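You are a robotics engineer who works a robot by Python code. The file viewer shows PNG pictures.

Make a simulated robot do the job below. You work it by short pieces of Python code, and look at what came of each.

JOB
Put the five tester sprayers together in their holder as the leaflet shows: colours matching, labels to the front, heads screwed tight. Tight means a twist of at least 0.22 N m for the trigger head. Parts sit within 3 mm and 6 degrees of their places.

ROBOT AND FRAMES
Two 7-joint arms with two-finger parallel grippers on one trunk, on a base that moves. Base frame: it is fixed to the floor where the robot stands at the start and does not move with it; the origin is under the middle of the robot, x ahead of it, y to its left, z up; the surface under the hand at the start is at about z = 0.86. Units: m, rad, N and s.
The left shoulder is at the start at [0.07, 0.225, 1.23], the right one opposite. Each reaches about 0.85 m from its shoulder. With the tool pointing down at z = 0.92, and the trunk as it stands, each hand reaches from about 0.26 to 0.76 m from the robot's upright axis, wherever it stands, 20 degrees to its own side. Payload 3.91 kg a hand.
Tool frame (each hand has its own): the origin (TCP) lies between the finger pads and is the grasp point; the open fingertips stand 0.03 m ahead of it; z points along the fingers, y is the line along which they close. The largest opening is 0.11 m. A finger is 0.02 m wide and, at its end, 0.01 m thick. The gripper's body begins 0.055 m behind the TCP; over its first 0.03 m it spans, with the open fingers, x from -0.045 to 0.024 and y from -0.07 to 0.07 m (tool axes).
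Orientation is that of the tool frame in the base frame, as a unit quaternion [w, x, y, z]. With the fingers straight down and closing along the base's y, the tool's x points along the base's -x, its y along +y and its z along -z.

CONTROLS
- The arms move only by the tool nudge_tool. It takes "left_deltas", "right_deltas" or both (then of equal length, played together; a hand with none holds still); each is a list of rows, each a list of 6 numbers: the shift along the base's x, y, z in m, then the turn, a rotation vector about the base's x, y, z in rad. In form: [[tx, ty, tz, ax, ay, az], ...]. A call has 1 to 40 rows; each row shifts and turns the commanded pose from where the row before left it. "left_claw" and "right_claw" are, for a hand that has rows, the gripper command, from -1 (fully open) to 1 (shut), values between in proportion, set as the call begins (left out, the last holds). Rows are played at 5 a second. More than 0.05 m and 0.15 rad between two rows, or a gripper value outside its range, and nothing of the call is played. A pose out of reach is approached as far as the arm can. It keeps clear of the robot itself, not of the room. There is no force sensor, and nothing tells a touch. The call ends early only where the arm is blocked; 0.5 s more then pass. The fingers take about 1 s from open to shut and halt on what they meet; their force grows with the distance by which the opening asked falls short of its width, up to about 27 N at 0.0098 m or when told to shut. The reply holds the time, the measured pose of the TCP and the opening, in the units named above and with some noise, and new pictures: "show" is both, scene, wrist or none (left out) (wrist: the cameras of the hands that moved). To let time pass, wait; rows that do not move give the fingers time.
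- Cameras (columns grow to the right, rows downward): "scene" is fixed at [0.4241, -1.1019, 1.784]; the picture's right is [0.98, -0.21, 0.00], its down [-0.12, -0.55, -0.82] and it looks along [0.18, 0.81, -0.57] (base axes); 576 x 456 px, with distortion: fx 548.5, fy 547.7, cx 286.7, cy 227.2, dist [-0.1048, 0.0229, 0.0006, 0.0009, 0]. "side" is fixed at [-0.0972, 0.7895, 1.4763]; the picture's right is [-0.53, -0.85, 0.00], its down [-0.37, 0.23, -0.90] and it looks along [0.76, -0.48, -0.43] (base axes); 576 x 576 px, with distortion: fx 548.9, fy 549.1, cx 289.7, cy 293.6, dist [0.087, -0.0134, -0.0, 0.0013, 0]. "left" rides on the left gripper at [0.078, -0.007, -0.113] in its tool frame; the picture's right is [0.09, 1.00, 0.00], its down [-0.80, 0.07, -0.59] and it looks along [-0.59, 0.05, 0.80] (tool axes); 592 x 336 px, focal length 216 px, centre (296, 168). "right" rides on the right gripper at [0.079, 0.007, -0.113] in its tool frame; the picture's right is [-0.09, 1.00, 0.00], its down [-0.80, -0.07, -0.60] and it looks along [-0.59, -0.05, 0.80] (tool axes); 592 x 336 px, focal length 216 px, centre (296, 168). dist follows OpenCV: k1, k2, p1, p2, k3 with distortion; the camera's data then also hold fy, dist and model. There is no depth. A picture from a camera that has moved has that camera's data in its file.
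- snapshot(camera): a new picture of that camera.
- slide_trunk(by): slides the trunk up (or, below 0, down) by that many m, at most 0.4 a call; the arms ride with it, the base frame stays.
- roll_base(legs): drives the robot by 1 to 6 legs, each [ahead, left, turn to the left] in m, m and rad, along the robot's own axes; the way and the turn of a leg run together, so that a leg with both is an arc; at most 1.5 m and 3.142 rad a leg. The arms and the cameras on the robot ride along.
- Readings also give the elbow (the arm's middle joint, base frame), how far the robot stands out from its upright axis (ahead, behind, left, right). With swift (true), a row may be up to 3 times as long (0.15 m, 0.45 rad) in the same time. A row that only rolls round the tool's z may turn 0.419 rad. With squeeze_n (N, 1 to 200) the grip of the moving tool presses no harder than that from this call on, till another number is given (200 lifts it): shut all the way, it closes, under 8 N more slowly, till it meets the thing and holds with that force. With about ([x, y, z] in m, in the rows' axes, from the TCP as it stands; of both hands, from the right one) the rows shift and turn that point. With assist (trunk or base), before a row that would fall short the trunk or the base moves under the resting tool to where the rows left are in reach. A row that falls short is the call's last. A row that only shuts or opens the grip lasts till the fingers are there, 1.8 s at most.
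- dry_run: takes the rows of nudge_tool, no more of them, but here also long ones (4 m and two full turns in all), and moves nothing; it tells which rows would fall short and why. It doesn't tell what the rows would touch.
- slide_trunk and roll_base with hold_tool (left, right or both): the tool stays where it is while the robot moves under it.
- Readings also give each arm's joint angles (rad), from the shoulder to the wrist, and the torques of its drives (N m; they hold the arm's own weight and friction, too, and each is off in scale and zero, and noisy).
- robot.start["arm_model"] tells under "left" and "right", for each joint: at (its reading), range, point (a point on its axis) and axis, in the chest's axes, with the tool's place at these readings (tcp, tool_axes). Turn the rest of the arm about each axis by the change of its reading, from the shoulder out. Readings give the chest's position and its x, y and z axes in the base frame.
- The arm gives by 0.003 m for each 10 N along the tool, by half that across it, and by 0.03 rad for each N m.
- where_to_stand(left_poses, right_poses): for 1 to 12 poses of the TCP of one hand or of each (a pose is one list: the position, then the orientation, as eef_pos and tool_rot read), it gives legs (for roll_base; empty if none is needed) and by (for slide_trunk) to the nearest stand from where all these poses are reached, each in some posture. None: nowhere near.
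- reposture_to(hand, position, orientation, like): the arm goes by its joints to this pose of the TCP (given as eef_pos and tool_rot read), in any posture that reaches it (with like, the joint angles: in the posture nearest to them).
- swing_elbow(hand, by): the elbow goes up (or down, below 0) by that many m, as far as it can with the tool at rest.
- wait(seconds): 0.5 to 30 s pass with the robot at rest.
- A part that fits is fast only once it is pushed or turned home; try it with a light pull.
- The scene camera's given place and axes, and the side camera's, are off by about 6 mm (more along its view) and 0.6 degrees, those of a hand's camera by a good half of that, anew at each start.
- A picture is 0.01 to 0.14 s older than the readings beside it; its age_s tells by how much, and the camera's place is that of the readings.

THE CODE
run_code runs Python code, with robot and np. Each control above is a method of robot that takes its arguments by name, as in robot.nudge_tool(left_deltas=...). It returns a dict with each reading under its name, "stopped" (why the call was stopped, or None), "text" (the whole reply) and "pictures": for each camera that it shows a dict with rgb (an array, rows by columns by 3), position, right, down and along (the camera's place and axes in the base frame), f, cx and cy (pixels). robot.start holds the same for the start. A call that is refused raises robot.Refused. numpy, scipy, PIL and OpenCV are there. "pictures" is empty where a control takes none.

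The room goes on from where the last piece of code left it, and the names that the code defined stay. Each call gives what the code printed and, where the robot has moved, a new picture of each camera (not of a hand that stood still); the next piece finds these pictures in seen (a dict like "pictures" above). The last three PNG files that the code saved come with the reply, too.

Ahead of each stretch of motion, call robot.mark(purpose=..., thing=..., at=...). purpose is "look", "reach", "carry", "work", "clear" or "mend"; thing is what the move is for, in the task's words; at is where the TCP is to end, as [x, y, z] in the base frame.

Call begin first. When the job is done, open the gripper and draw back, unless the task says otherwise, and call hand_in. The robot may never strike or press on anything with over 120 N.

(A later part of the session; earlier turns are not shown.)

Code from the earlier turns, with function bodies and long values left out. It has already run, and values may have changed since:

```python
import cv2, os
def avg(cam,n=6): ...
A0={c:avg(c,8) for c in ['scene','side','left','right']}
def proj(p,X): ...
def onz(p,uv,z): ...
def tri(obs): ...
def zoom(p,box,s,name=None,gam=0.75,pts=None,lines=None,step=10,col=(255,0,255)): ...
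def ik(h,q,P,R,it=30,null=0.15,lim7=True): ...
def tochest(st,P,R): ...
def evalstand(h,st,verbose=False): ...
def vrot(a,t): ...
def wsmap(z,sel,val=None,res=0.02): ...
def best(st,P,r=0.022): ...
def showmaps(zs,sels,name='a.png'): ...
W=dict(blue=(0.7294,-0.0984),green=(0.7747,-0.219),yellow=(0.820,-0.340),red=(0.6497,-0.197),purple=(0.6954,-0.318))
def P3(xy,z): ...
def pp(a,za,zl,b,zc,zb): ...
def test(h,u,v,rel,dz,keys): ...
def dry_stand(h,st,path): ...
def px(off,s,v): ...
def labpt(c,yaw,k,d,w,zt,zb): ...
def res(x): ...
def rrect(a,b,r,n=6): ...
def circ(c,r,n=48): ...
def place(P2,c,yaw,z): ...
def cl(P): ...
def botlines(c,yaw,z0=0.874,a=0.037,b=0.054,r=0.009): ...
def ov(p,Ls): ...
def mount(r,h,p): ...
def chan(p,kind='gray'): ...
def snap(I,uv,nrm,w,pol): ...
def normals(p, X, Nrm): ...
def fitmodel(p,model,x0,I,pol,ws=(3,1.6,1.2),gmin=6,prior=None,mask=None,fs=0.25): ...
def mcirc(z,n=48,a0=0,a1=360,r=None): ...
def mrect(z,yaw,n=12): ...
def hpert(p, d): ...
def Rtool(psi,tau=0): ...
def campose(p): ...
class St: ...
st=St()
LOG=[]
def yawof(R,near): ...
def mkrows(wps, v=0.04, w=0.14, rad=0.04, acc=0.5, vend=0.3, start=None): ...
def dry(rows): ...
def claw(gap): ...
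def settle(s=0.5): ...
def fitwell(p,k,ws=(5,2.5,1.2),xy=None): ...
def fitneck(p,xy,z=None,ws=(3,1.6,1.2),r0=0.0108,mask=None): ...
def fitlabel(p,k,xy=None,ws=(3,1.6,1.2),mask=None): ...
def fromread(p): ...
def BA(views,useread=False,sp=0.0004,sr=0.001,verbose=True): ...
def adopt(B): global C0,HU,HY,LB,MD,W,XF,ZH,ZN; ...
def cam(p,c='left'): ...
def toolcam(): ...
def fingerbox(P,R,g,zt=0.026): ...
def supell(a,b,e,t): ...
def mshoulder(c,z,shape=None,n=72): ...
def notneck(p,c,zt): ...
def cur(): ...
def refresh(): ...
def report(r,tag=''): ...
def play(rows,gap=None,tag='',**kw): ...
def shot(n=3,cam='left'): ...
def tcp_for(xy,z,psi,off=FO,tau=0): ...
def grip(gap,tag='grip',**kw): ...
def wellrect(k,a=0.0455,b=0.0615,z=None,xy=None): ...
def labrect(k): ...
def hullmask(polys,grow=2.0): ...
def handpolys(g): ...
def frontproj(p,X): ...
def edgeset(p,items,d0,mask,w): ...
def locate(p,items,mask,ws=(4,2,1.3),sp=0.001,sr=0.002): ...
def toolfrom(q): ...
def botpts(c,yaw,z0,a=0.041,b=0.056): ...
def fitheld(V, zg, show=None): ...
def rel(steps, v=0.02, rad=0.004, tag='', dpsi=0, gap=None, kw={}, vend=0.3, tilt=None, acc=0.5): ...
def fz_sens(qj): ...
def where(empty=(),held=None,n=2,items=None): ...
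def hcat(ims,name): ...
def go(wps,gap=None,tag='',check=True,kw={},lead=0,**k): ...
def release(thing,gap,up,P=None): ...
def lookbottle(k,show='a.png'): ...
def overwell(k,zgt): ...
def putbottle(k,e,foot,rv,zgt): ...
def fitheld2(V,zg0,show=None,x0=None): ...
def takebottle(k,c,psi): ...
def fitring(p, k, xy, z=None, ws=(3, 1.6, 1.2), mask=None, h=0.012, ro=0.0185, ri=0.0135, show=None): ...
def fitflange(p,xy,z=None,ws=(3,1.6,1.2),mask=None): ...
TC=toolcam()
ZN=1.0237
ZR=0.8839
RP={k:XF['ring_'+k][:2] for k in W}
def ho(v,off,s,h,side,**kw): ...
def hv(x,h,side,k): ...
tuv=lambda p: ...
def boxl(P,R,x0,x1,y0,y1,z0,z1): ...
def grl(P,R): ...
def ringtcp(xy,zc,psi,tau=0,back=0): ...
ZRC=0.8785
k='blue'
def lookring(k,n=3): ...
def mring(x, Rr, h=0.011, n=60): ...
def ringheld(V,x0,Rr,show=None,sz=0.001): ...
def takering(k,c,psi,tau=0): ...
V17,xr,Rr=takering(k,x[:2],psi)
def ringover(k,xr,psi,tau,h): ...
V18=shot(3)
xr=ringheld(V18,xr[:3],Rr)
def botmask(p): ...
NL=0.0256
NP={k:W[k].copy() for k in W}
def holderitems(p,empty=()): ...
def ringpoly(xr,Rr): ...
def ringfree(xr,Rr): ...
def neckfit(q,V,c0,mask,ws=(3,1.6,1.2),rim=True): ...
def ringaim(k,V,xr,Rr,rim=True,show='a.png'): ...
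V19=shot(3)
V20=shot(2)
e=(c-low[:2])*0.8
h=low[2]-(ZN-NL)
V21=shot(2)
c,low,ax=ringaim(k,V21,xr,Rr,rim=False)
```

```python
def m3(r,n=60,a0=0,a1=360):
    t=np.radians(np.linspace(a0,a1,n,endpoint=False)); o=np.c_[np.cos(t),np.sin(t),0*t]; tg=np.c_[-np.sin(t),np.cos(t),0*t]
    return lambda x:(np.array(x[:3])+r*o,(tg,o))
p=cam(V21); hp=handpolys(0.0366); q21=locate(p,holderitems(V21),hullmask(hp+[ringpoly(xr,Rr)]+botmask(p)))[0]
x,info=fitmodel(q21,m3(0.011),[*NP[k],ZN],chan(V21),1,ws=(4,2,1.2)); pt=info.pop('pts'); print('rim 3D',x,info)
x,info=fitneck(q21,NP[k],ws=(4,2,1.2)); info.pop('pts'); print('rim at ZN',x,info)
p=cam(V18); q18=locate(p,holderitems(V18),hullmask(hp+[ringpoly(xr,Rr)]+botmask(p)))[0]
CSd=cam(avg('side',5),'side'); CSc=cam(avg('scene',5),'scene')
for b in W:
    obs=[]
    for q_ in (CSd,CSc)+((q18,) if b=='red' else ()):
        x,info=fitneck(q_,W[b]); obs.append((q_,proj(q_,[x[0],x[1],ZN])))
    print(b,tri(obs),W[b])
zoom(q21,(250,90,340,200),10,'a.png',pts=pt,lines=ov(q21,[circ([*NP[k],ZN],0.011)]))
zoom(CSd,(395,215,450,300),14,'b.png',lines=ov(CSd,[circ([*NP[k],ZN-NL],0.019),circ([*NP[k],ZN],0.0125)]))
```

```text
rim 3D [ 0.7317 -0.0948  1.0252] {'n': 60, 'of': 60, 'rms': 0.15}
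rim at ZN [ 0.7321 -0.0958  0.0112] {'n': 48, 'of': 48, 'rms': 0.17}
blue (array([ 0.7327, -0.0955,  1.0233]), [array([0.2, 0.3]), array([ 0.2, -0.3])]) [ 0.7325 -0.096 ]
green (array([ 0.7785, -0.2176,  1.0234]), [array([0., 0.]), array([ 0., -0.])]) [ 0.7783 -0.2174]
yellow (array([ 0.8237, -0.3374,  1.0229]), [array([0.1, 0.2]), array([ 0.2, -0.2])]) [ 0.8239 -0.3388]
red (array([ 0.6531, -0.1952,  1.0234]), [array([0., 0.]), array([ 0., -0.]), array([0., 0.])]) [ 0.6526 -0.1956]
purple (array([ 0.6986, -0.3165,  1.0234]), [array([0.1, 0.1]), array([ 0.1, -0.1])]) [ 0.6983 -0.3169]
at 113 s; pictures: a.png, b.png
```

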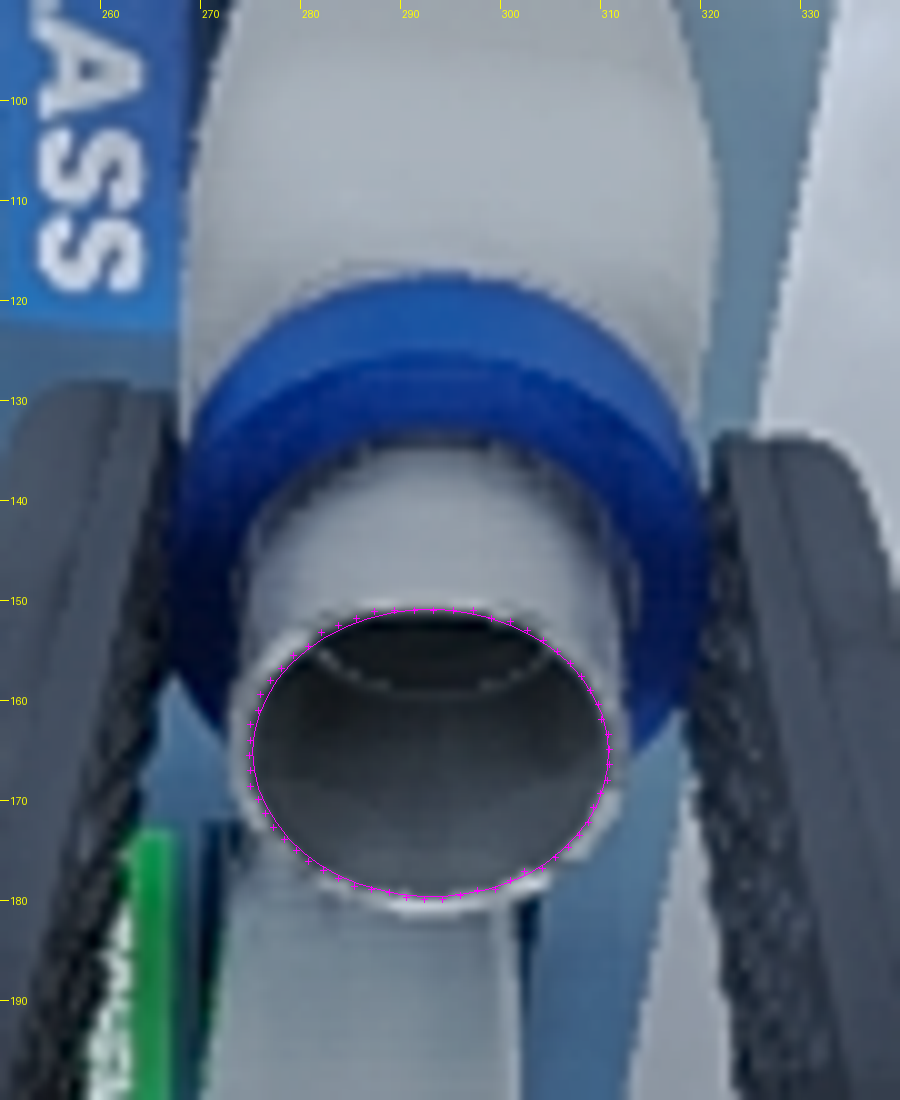

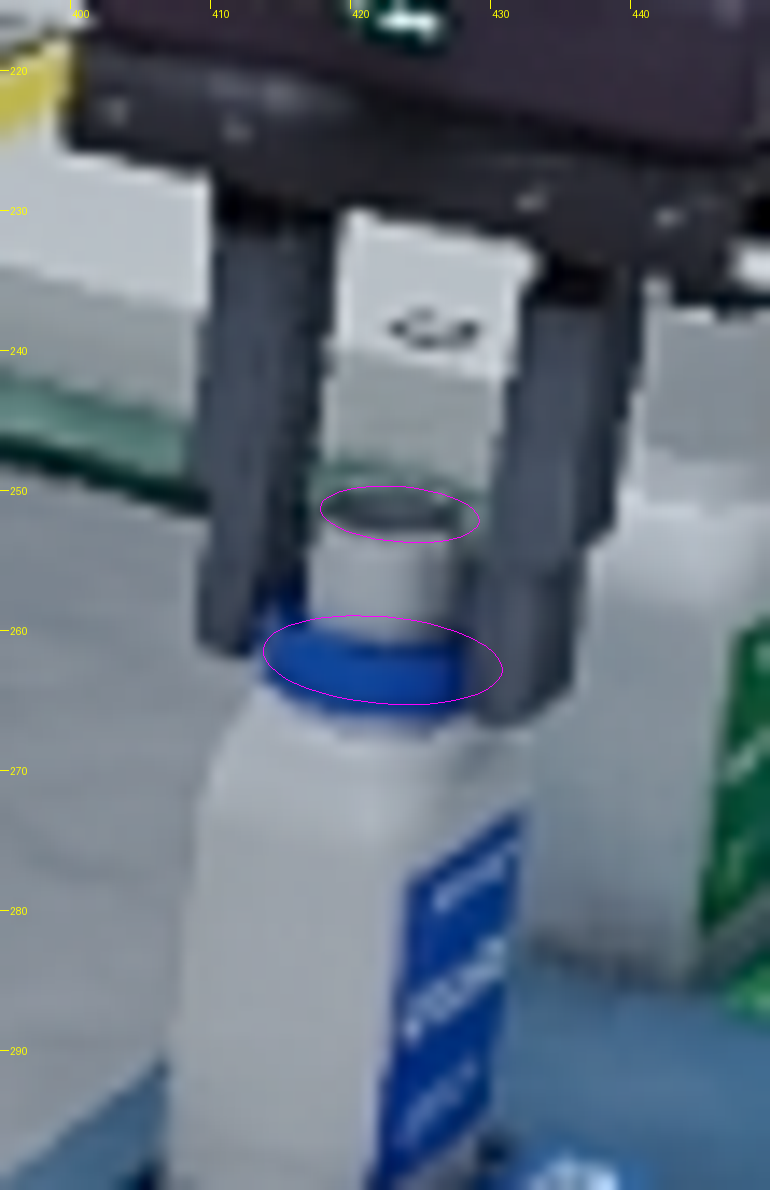

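```python
rel([(0,0,-0.003)],v=0.003,tag='press')
V22=shot(2); c,low,ax=ringaim(k,V22,xr,Rr,rim=False,show=None)
hcat([zoom(V_,(255,100,335,190),7,None,gam=1.0) for V_ in (V19,V21,V22)],'a.png')
```

```text
press t 113.6 P [ 0.7321 -0.0968  1.018 ] read-P [ 1.6  0.9 -0.8] psi -68.92 tilt [-0.0001 -0.0016] gap 0.0366
    q [1.564, 0.972, -2.061, 1.613, -1.07, -0.028, 1.215] tq [11.09, -0.27, 7.57, -0.37, 0.01, -0.1, 0.06] 
   located [ 0.731  -0.0961  1.0184] [-0.001  -0.0023 -0.0002] {'n': 179, 'of': 179, 'rms': 0.17, 'd': array([-0.7452, -0.8181, -1.0578, -1.1073,  0.0739,  0.3288])}
   neck [ 0.7323 -0.0957] vs well [-0.2149  0.2607] vs last [0. 0.] {'n': 0, 'of': 0, 'rms': nan} 
   ring bottom [ 0.732  -0.0959  0.9927] lean [ 0.0023 -0.001 ] to neck mm [0.2639 0.1936] height -31.0
at 114 s; pictures: scene, side, a.png
```

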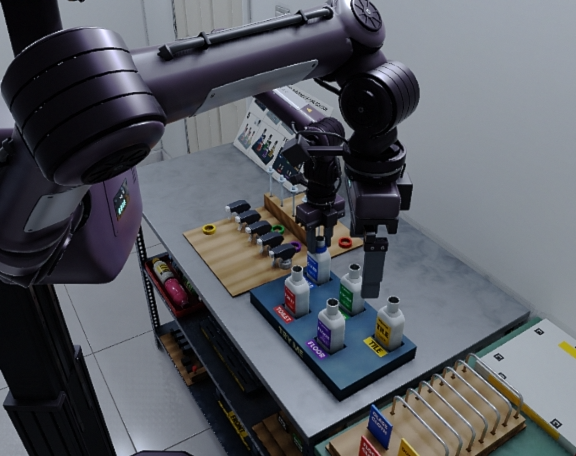

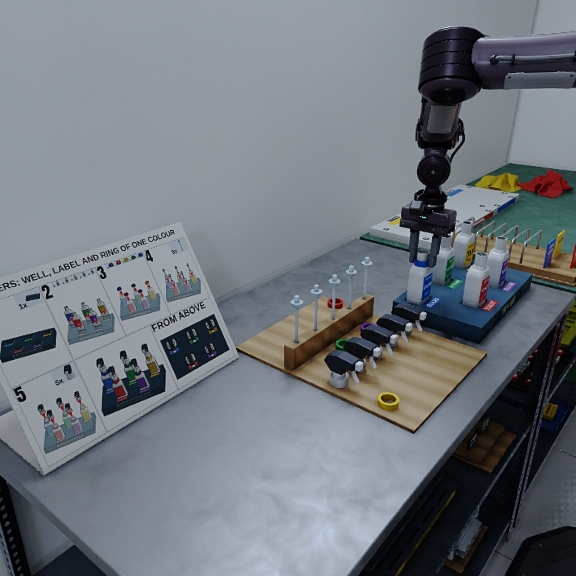

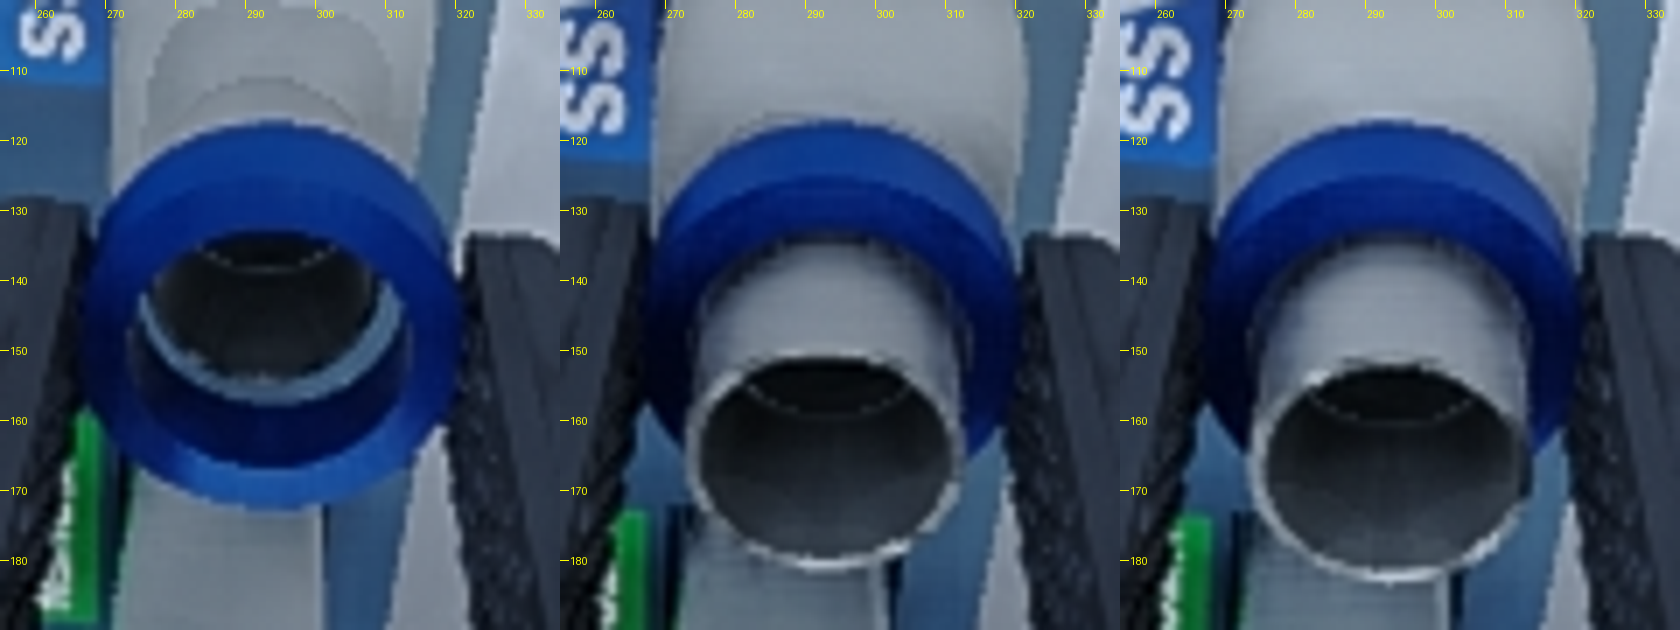

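```python
rel([(0,0,-0.003)],v=0.003,tag='press')
V23=shot(2); c,low,ax=ringaim(k,V23,xr,Rr,rim=False,show=None)
rel([(0,0,0.006)],v=0.003,tag='pull')
V24=shot(2); c,low,ax=ringaim(k,V24,xr,Rr,rim=False,show=None)
hcat([zoom(V_,(255,55,335,190),7,None,gam=1.0) for V_ in (V22,V23,V24)],'a.png')
```

```text
press t 114.3 P [ 0.733  -0.0962  1.019 ] read-P [ 0.7  0.2 -1.9] psi -68.86 tilt [-0.0038 -0.0069] gap 0.0366
    q [1.562, 0.974, -2.059, 1.611, -1.066, -0.03, 1.211] tq [9.32, -0.1, 5.87, -0.57, -0.09, -0.03, 0.01] 
   located [ 0.7308 -0.096   1.0182] [-0.0036 -0.0063 -0.001 ] {'n': 167, 'of': 167, 'rms': 0.19, 'd': array([-1.7986, -1.3319, -0.0971,  0.4186, -0.9856,  0.47  ])}
   neck [ 0.7323 -0.0957] vs well [-0.2149  0.2607] vs last [0. 0.] {'n': 0, 'of': 0, 'rms': nan} 
   ring bottom [ 0.7319 -0.0959  0.9925] lean [ 0.0063 -0.0036] to neck mm [0.3614 0.158 ] height -31.2
pull t 115.4 P [ 0.7309 -0.0954  1.0232] read-P [ 1.2 -0.2 -1.9] psi -68.95 tilt [-0.0018 -0.0027] gap 0.0366
    q [1.571, 0.983, -2.056, 1.625, -1.079, -0.03, 1.213] tq [11.6, -0.1, 7.88, -0.66, -0.16, 0.13, 0.02] 
   located [ 0.73  -0.095  1.022] [-0.0016 -0.0033  0.0001] {'n': 182, 'of': 182, 'rms': 0.17, 'd': array([-0.6875, -1.3532,  0.5489, -0.0684,  0.5521,  0.3198])}
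   neck [ 0.7323 -0.0957] vs well [-0.2149  0.2607] vs last [0. 0.] {'n': 0, 'of': 0, 'rms': nan} 
   ring bottom [ 0.7311 -0.0949  0.9963] lean [ 0.0033 -0.0016] to neck mm [ 1.1522 -0.8653] height -27.4
at 115 s; pictures: scene, left, side, a.png
```

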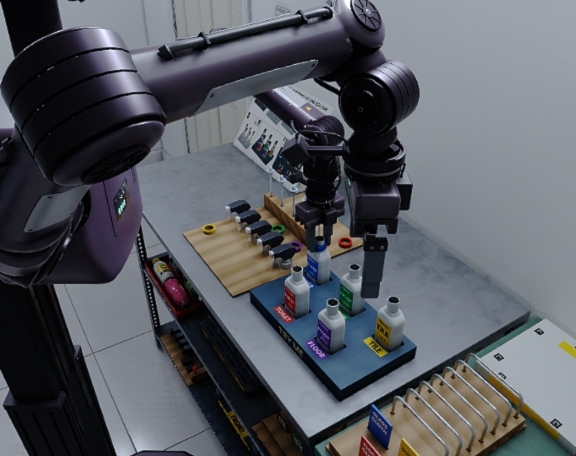

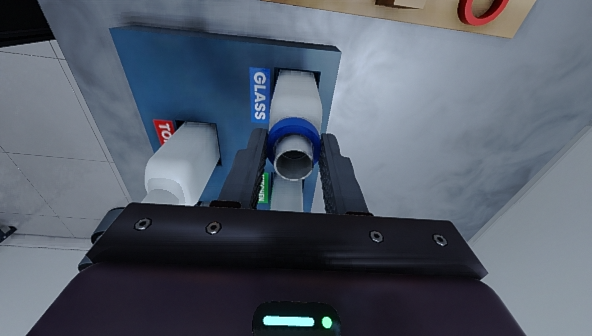

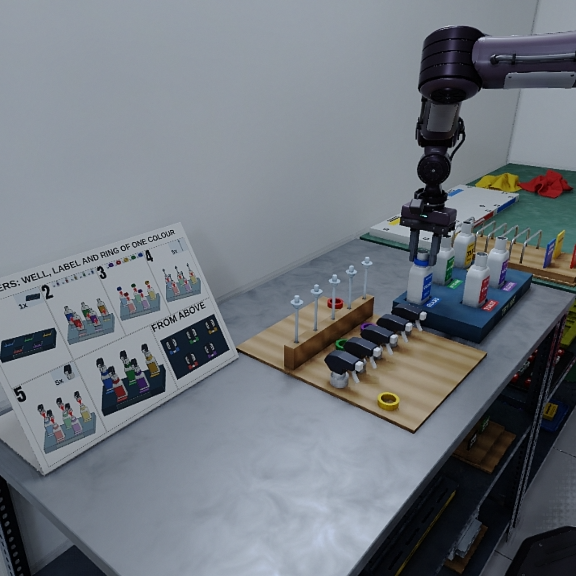

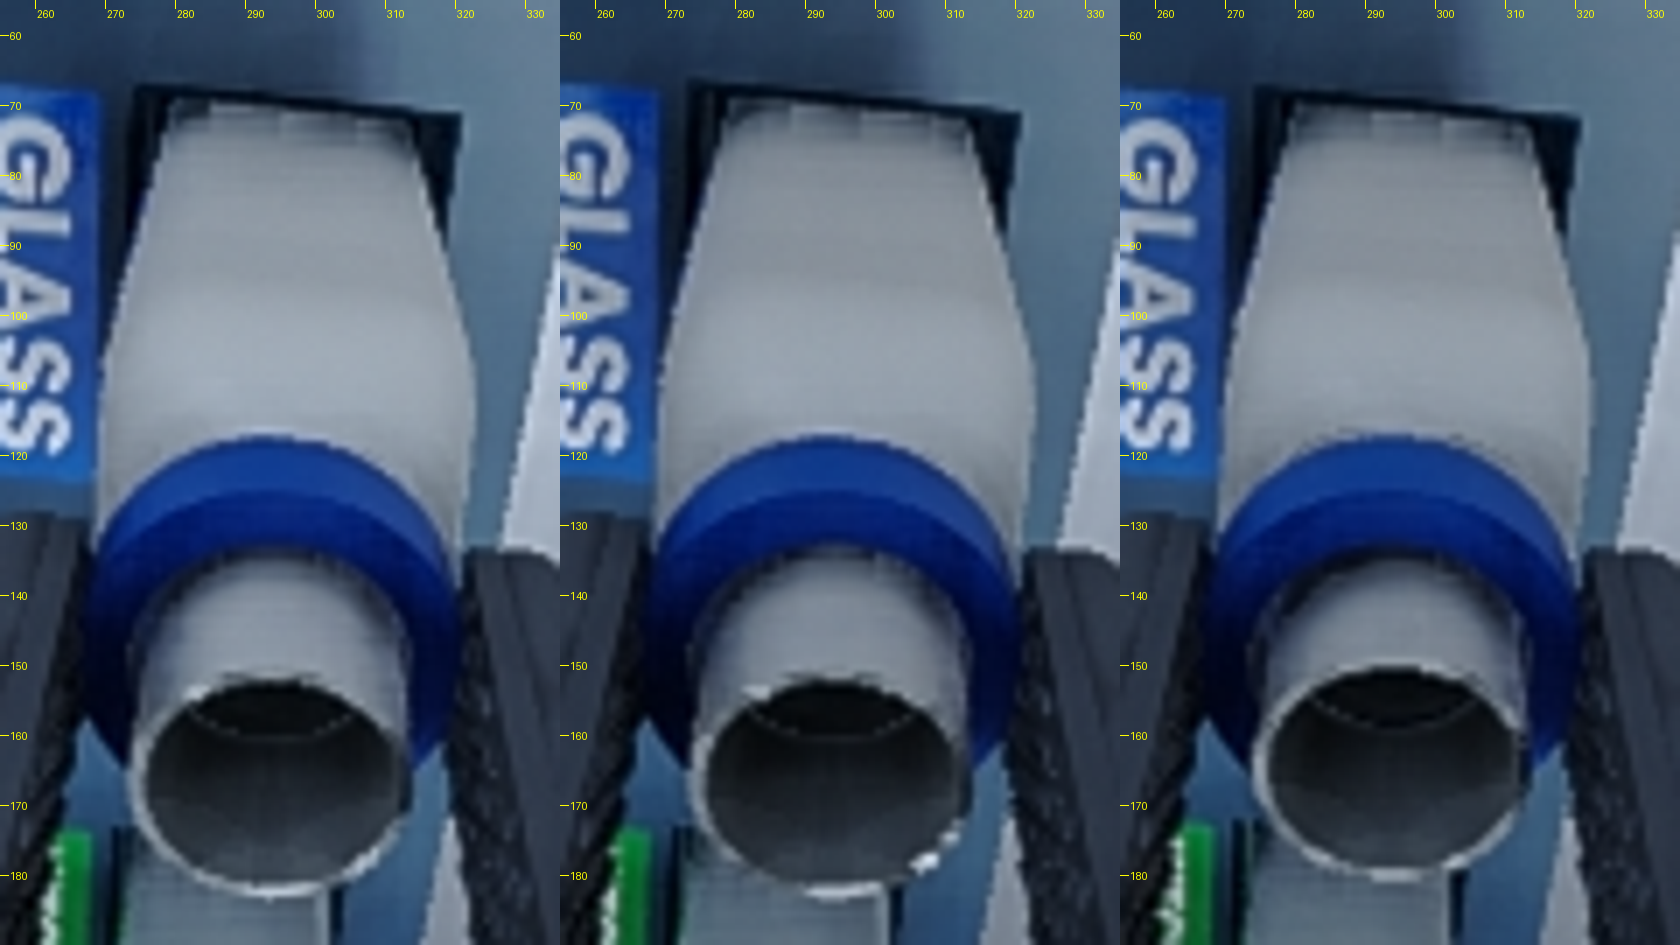

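```python
rel([(0.0008,-0.0006,-0.004)],v=0.004,tag='seat')
SEAT=0.031; RINGS=['blue']; P=cur()[0]
release('blue ring',0.054,1.06)
k='red'; psi=-69.4; t=ringtcp(RP[k],ZRC,psi)
robot.mark(purpose='reach',thing='red ring',at=[float(x) for x in t[:3]])
go([(P[0],P[1],1.078,psi),(t[0],t[1],1.078,psi),(t[0],t[1],t[2]+0.025,psi)],rad=[0.025,0.05],tag='pre ring')
V25,x=lookring(k)
```

```text
seat t 116.2 P [ 0.7317 -0.095   1.0168] read-P [ 0.6 -2.3  0.9] psi -68.89 tilt [-0.0025 -0.0027] gap 0.0366
    q [1.562, 0.976, -2.056, 1.613, -1.072, -0.03, 1.211] tq [10.51, 0.03, 7.39, -0.63, 0.08, 0.03, -0.03] 
open t 117.2 P [ 0.7323 -0.096   1.0163] read-P [ 0.2 -0.6 -0.5] psi -69.36 tilt [-0.0017 -0.0003] gap 0.0541
    q [1.559, 0.972, -2.058, 1.609, -1.068, -0.028, 1.201] tq [11.8, 0.43, 8.03, -0.18, -0.05, -0.09, 0.02] 
pre ring t 120.8 P [0.8503 0.0572 0.924 ] read-P [ 1.3 -0.5 -1.3] psi -69.44 tilt [-0.0019 -0.0019] gap 0.0541
    q [1.197, 0.555, -2.215, 0.356, -0.853, 0.593, 0.71] tq [14.55, 3.62, 2.07, -3.98, -0.12, -0.03, -0.01] 
red [0.8506 0.0574 0.0183 0.0146] vs map [-0.6224  0.5906] {'n': 54, 'of': 120, 'rms': 0.36}
at 121 s; pictures: scene, left, side, a.png
```

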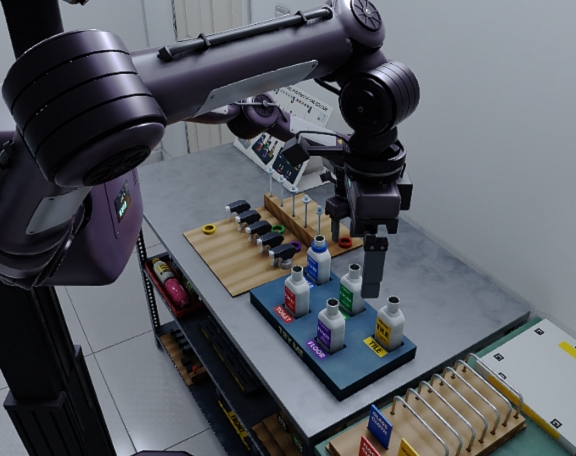

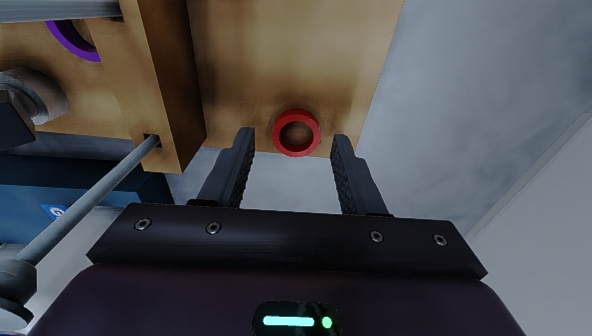

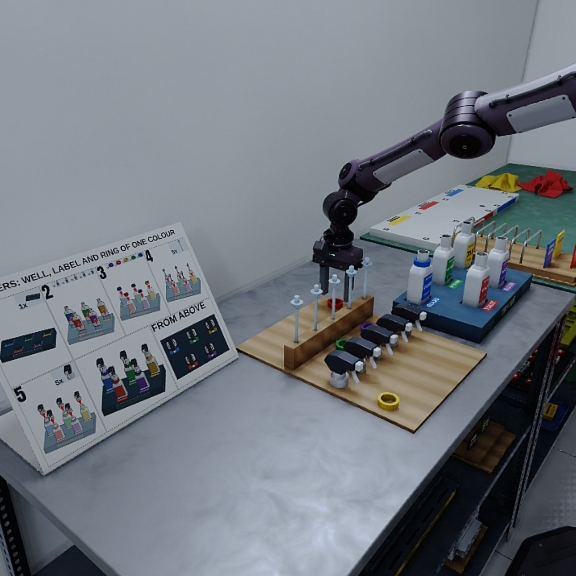

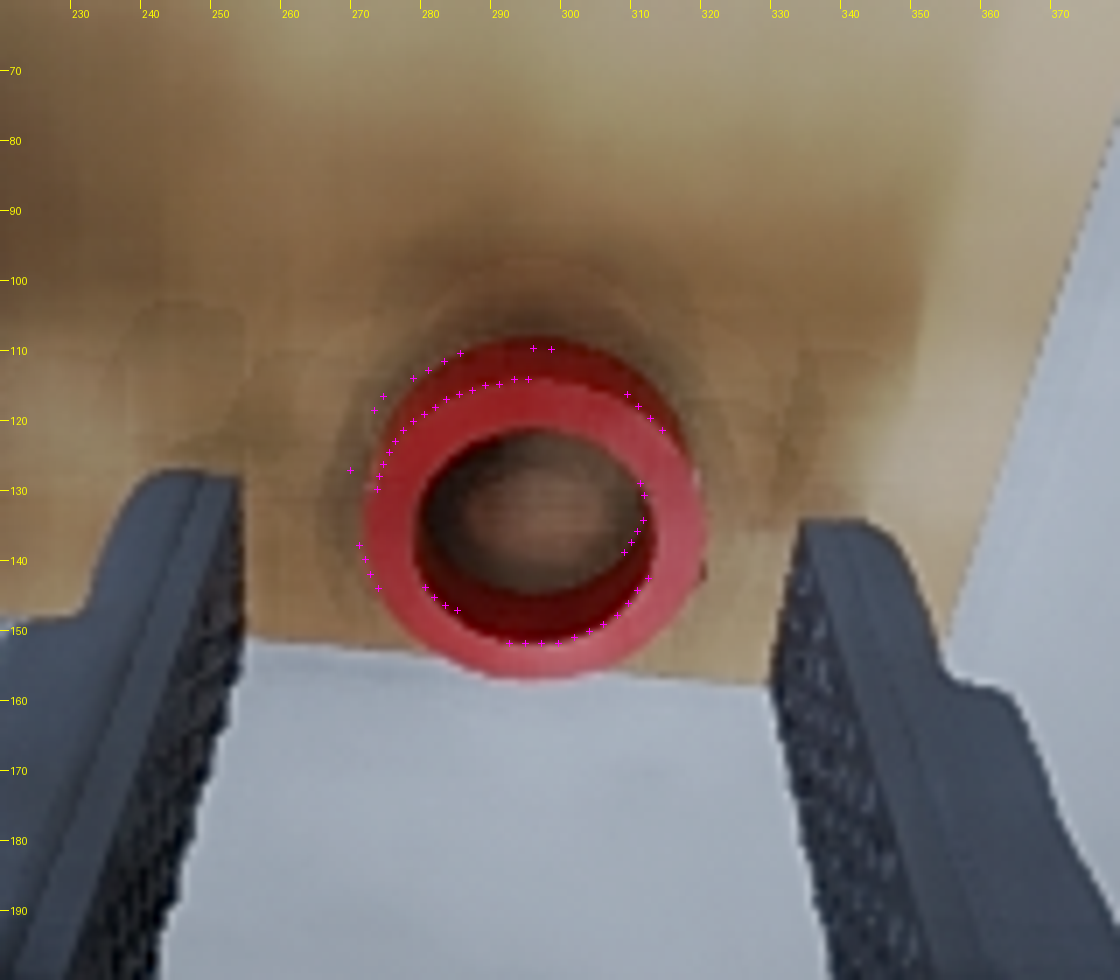

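```python
def gradimg(V):
    I=cv2.GaussianBlur(np.asarray(V['rgbf'],np.float32),(0,0),0.7); return np.gradient(I,axis=1),np.gradient(I,axis=0)
def coarse(p,V,X,Nn,rng=7,mask=None):
    uv,n=normals(p,X,Nn); gx,gy=gradimg(V); best=(-1,None)
    if mask is not None: ok=mask(uv); uv,n=uv[ok],n[ok]
    for du in np.arange(-rng,rng+.1,0.5):
        for dv in np.arange(-rng,rng+.1,0.5):
            m1=(uv[:,0]+du-.5).astype(np.float32)[None]; m2=(uv[:,1]+dv-.5).astype(np.float32)[None]
            g=cv2.remap(gx,m1,m2,1)[0]*n[:,:1]+cv2.remap(gy,m1,m2,1)[0]*n[:,1:]; sc=np.sqrt(np.linalg.norm(g,axis=1)).mean()
            if sc>best[0]: best=(sc,np.array([du,dv]))
    return best[1]
def lookring(k,n=3,V=None):
    V=shot(n) if V is None else V; p=cam(V); d=p['position'][:2]-RP[k]; Rw=Rtool(np.degrees(np.arctan2(d[1],d[0]))+180)
    x0=np.r_[RP[k],ZR]; x0=onz(p,proj(p,x0)+coarse(p,V,*mring(x0,Rw,0.012)),ZR)
    x,info=fitmodel(p,lambda x:mring(x,Rw,0.012),x0,np.asarray(V['rgbf']),0,ws=(1.6,1.2),gmin=5,prior=[1,1,0.0002]); pt=info.pop('pts')
    print(k,x,'vs map',(x[:2]-RP[k])*1000,info); zoom(p,(220,60,380,200),6,'b.png',pts=pt); return V,x
def ringheld(V,x0,Rr,show=None,sz=0.001):
    tc=dict(TC); tc['rgb']=V['rgb']; x0=np.array(x0[:3]); x0=onz(TC,proj(TC,x0)+coarse(TC,V,*mring(x0,Rr,0.012),rng=5),x0[2])
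    x,info=fitmodel(TC,lambda x:mring(x,Rr,0.0118),x0,np.asarray(V['rgbf']),0,ws=(1.6,1.2),gmin=5,prior=[1,1,sz]); pt=info.pop('pts')
    if show: zoom(tc,(240,100,350,200),7,show,pts=pt,gam=0.6)
    print('   ring in hand',x,info); return x
V25,x=lookring(k,V=V25)
```

```text
red [0.8546 0.055  0.885 ] vs map [ 3.3484 -1.8283] {'n': 141, 'of': 144, 'rms': 0.19}
at 121 s; pictures: b.png
```

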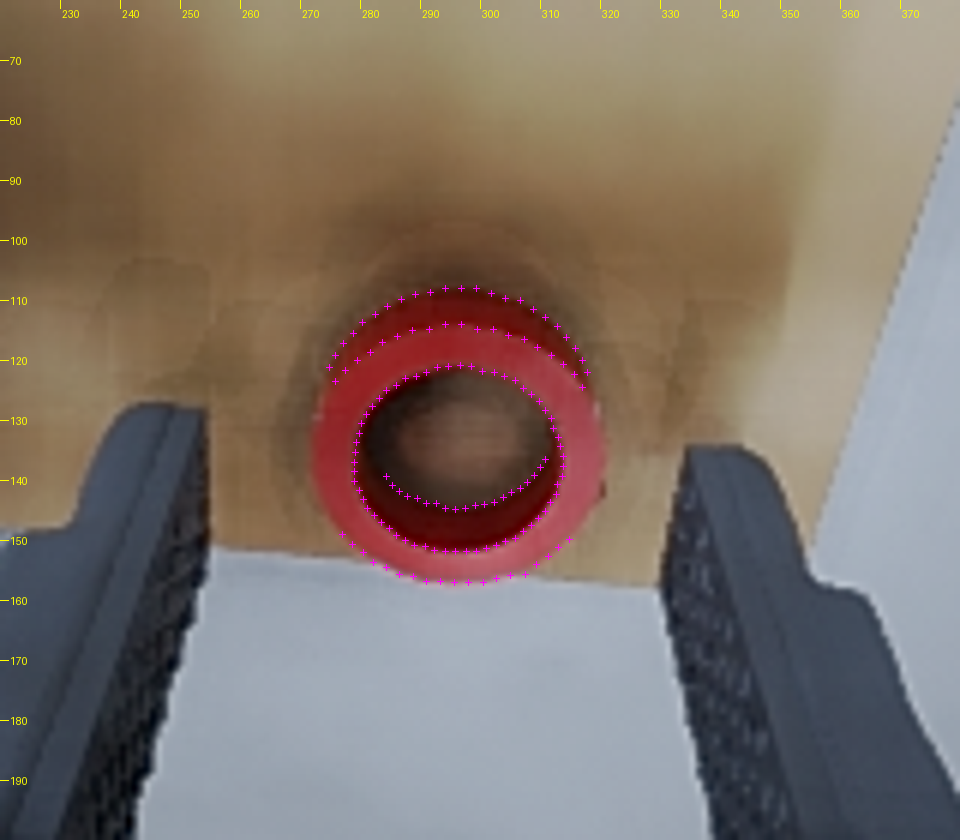

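```python
def shiftof(a,b,box):
    f=lambda p:np.asarray(p['rgbf'],np.float32)[box[1]:box[3],box[0]:box[2]].mean(2)
    M=np.eye(2,3,dtype=np.float32); cc,M=cv2.findTransformECC(f(a),f(b),M,cv2.MOTION_TRANSLATION,(3,100,1e-6),None,1); return np.round(M[:,2],2),round(cc,3)
sn=avg('side',4); cn=avg('scene',4)
for nm,box in dict(yring=(374,388,402,414),trayFL=(400,420,428,440),head1=(322,348,362,392),rack=(283,340,300,372),tube1=(289,293,306,312),leaf=(100,350,200,400)).items(): print(nm,shiftof(A0['side'],sn,box))
for nm,box in dict(rring=(335,234,356,252),trayBR=(352,236,370,250),holdFR=(330,380,352,406)).items(): print(nm,shiftof(A0['scene'],cn,box))
```

```text
yring (array([-0.64, -0.4 ], dtype=float32), 0.875)
trayFL (array([-0.71, -0.46], dtype=float32), 0.936)
head1 (array([-0.57, -0.33], dtype=float32), 0.987)
rack (array([-0.61, -0.2 ], dtype=float32), 0.969)
tube1 (array([-0.75, -0.1 ], dtype=float32), 0.659)
leaf (array([-0.,  0.], dtype=float32), 1.0)
rring (array([0.13, 0.21], dtype=float32), 0.67)
trayBR (array([4.87, 2.31], dtype=float32), 0.451)
holdFR (array([-0.01, -0.03], dtype=float32), 0.999)
at 121 s; pictures: none, as the robot has not moved
```

```python
def takering(k,c,psi,tau=0):
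    t=ringtcp(c,ZRC+0.0012,psi,tau)
    go([t],tag='down',v=0.009,vend=0.25)
    grip(0,squeeze_n=20)
    V=shot(3); Pa=np.mean([cur()[0],st.r['left_eef_pos'],LOG[-2][1],LOG[-2][0]['left_eef_pos']],0); Ra=Rtool(st.psi,tau)
    Rr=Ra.T@Rtool(st.psi); x0=Ra.T@(np.array([c[0],c[1],ZR])-Pa); print('   expected',x0)
    return V,ringheld(V,x0,Rr,'b.png'),Rr
V26,xr,Rr=takering(k,x[:2],psi)
P=cur()[0]; t=ringover(k,xr,psi,0,0.022)
robot.mark(purpose='carry',thing='red ring',at=[float(x) for x in ringover(k,xr,psi,0,-SEAT)[:3]])
go([(P[0],P[1],1.10,psi),(t[0],t[1],1.09,psi),t],rad=[0.04,0.018],tag='over neck')
settle(0.5)
V27=shot(3); xr=ringheld(V27,xr,Rr); c,low,ax=ringaim(k,V27,xr,Rr)
sn2=avg('side',3); print('tray',shiftof(sn,sn2,(400,420,428,440)),shiftof(sn,sn2,(322,348,362,392)))
```

```text
down t 122.5 P [0.8537 0.0542 0.8977] read-P [-0.  -0.   0.6] psi -69.41 tilt [-0.0009  0.0019] gap 0.0541
    q [1.105, 0.459, -2.512, 0.222, -0.559, 0.817, 1.033] tq [12.96, 2.95, 0.82, -4.7, 0.09, -0.04, 0.06] 
grip t 124.4 P [0.8529 0.0541 0.8977] read-P [ 1.3 -1.8  1.4] psi -69.42 tilt [-0.0017  0.002 ] gap 0.0372
    q [1.107, 0.459, -2.508, 0.223, -0.564, 0.813, 1.028] tq [12.65, 3.25, 0.89, -4.16, -0.17, 0.02, 0.01] 
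   expected [0.0008 0.0013 0.0143]
   ring in hand [0.0011 0.001  0.014 ] {'n': 138, 'of': 144, 'rms': 0.2}
over neck t 128.5 P [ 0.6517 -0.1954  1.0716] read-P [ 1.6 -0.2 -1.2] psi -69.38 tilt [ 0.0024 -0.0013] gap 0.0372
    q [1.684, 0.874, -2.028, 1.983, -1.203, -0.084, 1.648] tq [10.97, 0.12, 7.88, 0.3, -0.01, -0.08, 0.04] 
wait t 129.0 P [ 0.6514 -0.1955  1.072 ] read-P [ 1.5  0.2 -0.6] psi -69.46 tilt [ 0.0009 -0.0005] gap 0.0372
    q [1.684, 0.873, -2.028, 1.983, -1.203, -0.084, 1.648] tq [10.62, -0.68, 8.01, 0.02, -0.09, 0.04, 0.01] 
   ring in hand [0.0009 0.001  0.0143] {'n': 130, 'of': 144, 'rms': 0.28}
   located [ 0.6517 -0.1955  1.0718] [ 0.0014 -0.0012  0.0005] {'n': 150, 'of': 150, 'rms': 0.17, 'd': array([ 0.1321, -0.0078,  0.2074,  0.1961,  0.9715,  0.1418])}
   neck [ 0.6529 -0.1954] vs well [0.223  0.2893] vs last [0.223  0.2893] {'n': 101, 'of': 102, 'rms': 0.19} 
   ring bottom [ 0.6524 -0.1942  1.0454] lean [0.0012 0.0014] to neck mm [ 0.4992 -1.1438] height 21.7
tray (array([0.02, 0.02], dtype=float32), 0.997) (array([-0.01, -0.01], dtype=float32), 0.999)
at 129 s; pictures: scene, left, side, b.png, a.png
```

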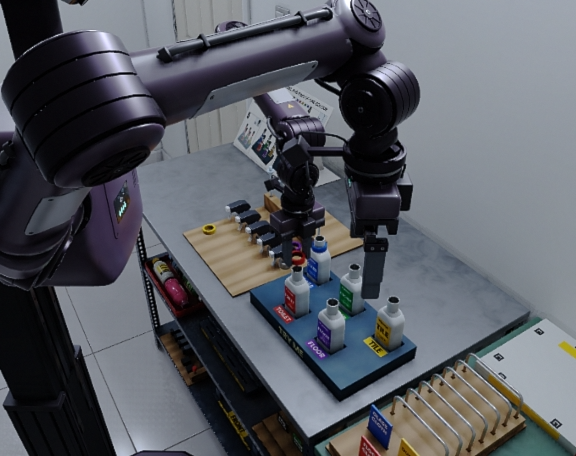

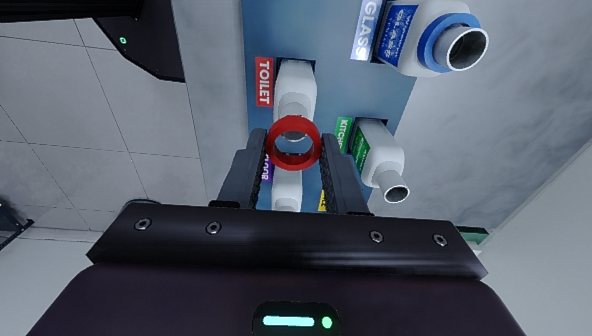

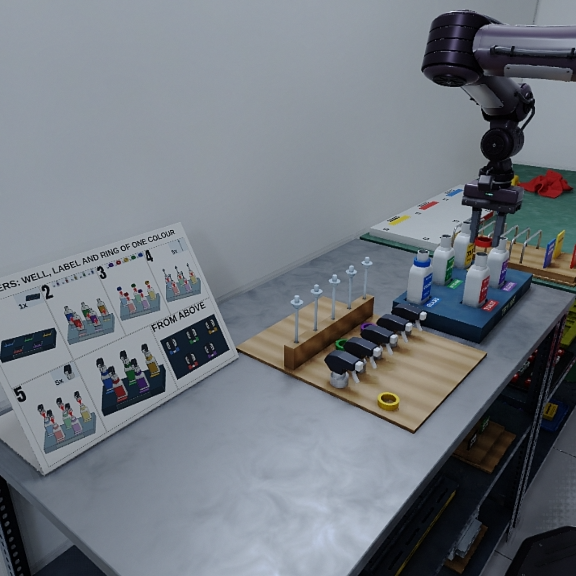

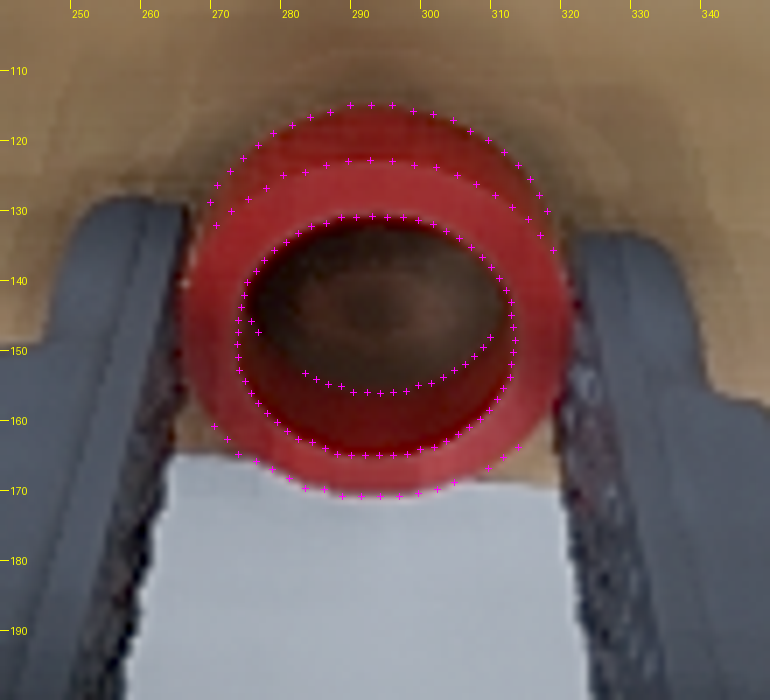

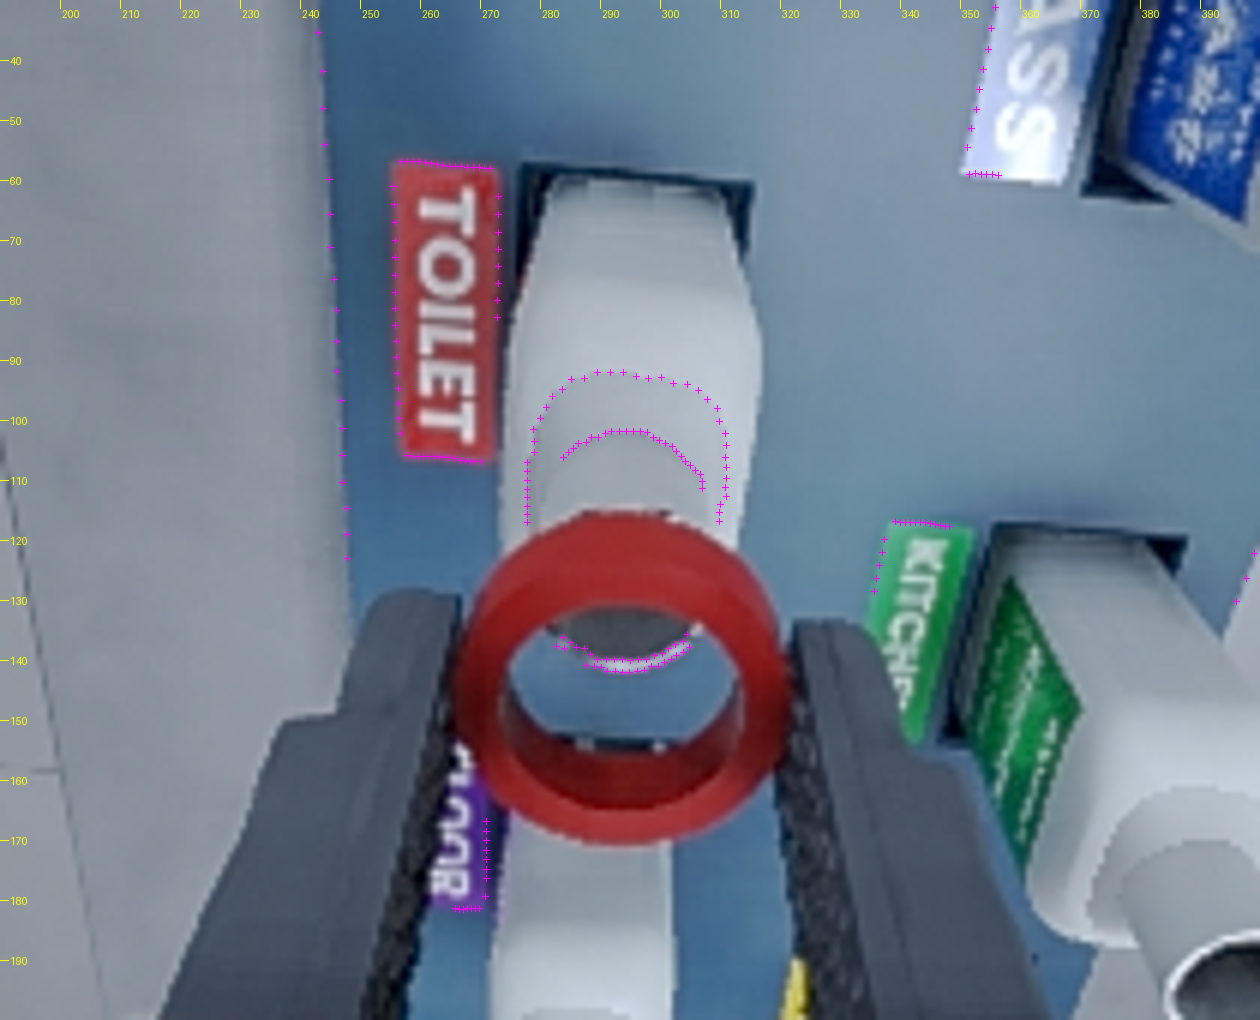

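```python
def putring(k,xr,Rr,c,low):
    NP[k]=c; e=c-low[:2]; h=low[2]-ZN
    rel([(e[0],e[1],-(h-0.003)*0.6),(e[0],e[1],-(h-0.003))],v=0.008,tag='close',vend=0.25)
    V=shot(2); c2,low,ax=ringaim(k,V,xr,Rr,show=None)
    e=(c2+NP[k])/2-low[:2]; h=low[2]-ZN; z0=low[2]
    if np.linalg.norm(e)>0.0025: print('too far off'); return False
    rel([(e[0],e[1],-0.001),(e[0],e[1],-h-0.005)],v=0.003,rad=0.001,tag='enter')
    V=shot(2); c3,low,ax=ringaim(k,V,xr,Rr,rim=False,show=None); x2=ringheld(V,xr,Rr,'b.png')
    if low[2]-ZN>-0.003 or np.linalg.norm(proj(TC,x2)-proj(TC,xr[:3]))>0.8: print('did not enter'); return False
    robot.mark(purpose='work',thing=k+' ring',at=[float(x) for x in ringover(k,xr,st.psi,st.tau,-SEAT)[:3]])
    e=(NP[k]-low[:2])*0.7; h=low[2]-(ZN-SEAT)
    rel([(e[0],e[1],-0.008),(e[0],e[1],-h-0.0015)],v=0.008,tag='seat')
    V=shot(2); c3,low,ax=ringaim(k,V,xr,Rr,rim=False); RINGS.append(k); return True
import warnings; warnings.filterwarnings('ignore')
putring(k,xr,Rr,c,low)
```

```text
close t 130.5 P [ 0.6521 -0.1987  1.0532] read-P [ 2.3  0.9 -0.9] psi -69.42 tilt [ 0.0002 -0.0001] gap 0.0372
    q [1.641, 0.852, -2.039, 1.948, -1.166, -0.113, 1.632] tq [10.74, -0.19, 7.73, -0.07, -0.08, -0.1, 0.04] 
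   located [ 0.6523 -0.197   1.053 ] [ 0.0012 -0.0003  0.0003] {'n': 145, 'of': 146, 'rms': 0.16, 'd': array([ 0.7847, -1.1633, -0.7424,  0.7539,  0.6508,  0.1254])}
   neck [ 0.6532 -0.1953] vs well [0.5687 0.328 ] vs last [0.3458 0.0386] {'n': 60, 'of': 81, 'rms': 0.24} 
   ring bottom [ 0.6529 -0.1957  1.0267] lean [0.0003 0.0012] to neck mm [0.2901 0.3847] height 3.0
enter t 131.6 P [ 0.653  -0.1972  1.0457] read-P [ 1.6 -1.5 -1.7] psi -69.45 tilt [ 0.0023 -0.0007] gap 0.0372
    q [1.621, 0.845, -2.044, 1.932, -1.15, -0.124, 1.625] tq [10.97, -0.02, 7.6, 0.11, -0.06, -0.09, 0.02] 
   located [ 0.6527 -0.1976  1.0451] [ 0.0018 -0.0009  0.0006] {'n': 133, 'of': 133, 'rms': 0.18, 'd': array([-0.4678, -0.2232,  0.5333, -0.5058,  0.3009, -0.5069])}
   neck [ 0.6529 -0.1953] vs well [0.2249 0.3846] vs last [0.002  0.0953] {'n': 47, 'of': 47, 'rms': 0.22} 
   ring bottom [ 0.6533 -0.1963  1.0188] lean [0.0009 0.0018] to neck mm [-0.4435  1.0591] height -4.9
   ring in hand [0.0009 0.001  0.0143] {'n': 120, 'of': 144, 'rms': 0.26}
seat t 133.2 P [ 0.6518 -0.1977  1.0195] read-P [ 1.8 -0.2 -1.7] psi -69.34 tilt [ 0.0004 -0.001 ] gap 0.0372
    q [1.578, 0.819, -2.082, 1.888, -1.084, -0.155, 1.602] tq [10.93, 0.66, 7.32, 0.51, -0.04, -0.06, -0.01] 
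   located [ 0.6505 -0.197   1.0168] [-0.0039 -0.0107  0.001 ] {'n': 138, 'of': 144, 'rms': 0.25, 'd': array([-1.7731, -3.6415,  1.4481, -8.0638,  6.1529,  3.3751])}
   neck [ 0.6529 -0.1954] vs well [0.223  0.2893] vs last [0. 0.] {'n': 0, 'of': 0, 'rms': nan} 
   ring bottom [ 0.6514 -0.1959  0.9905] lean [ 0.0107 -0.0039] to neck mm [1.4649 0.5494] height -33.2
at 133 s; pictures: scene, left, side, b.png, a.png
```

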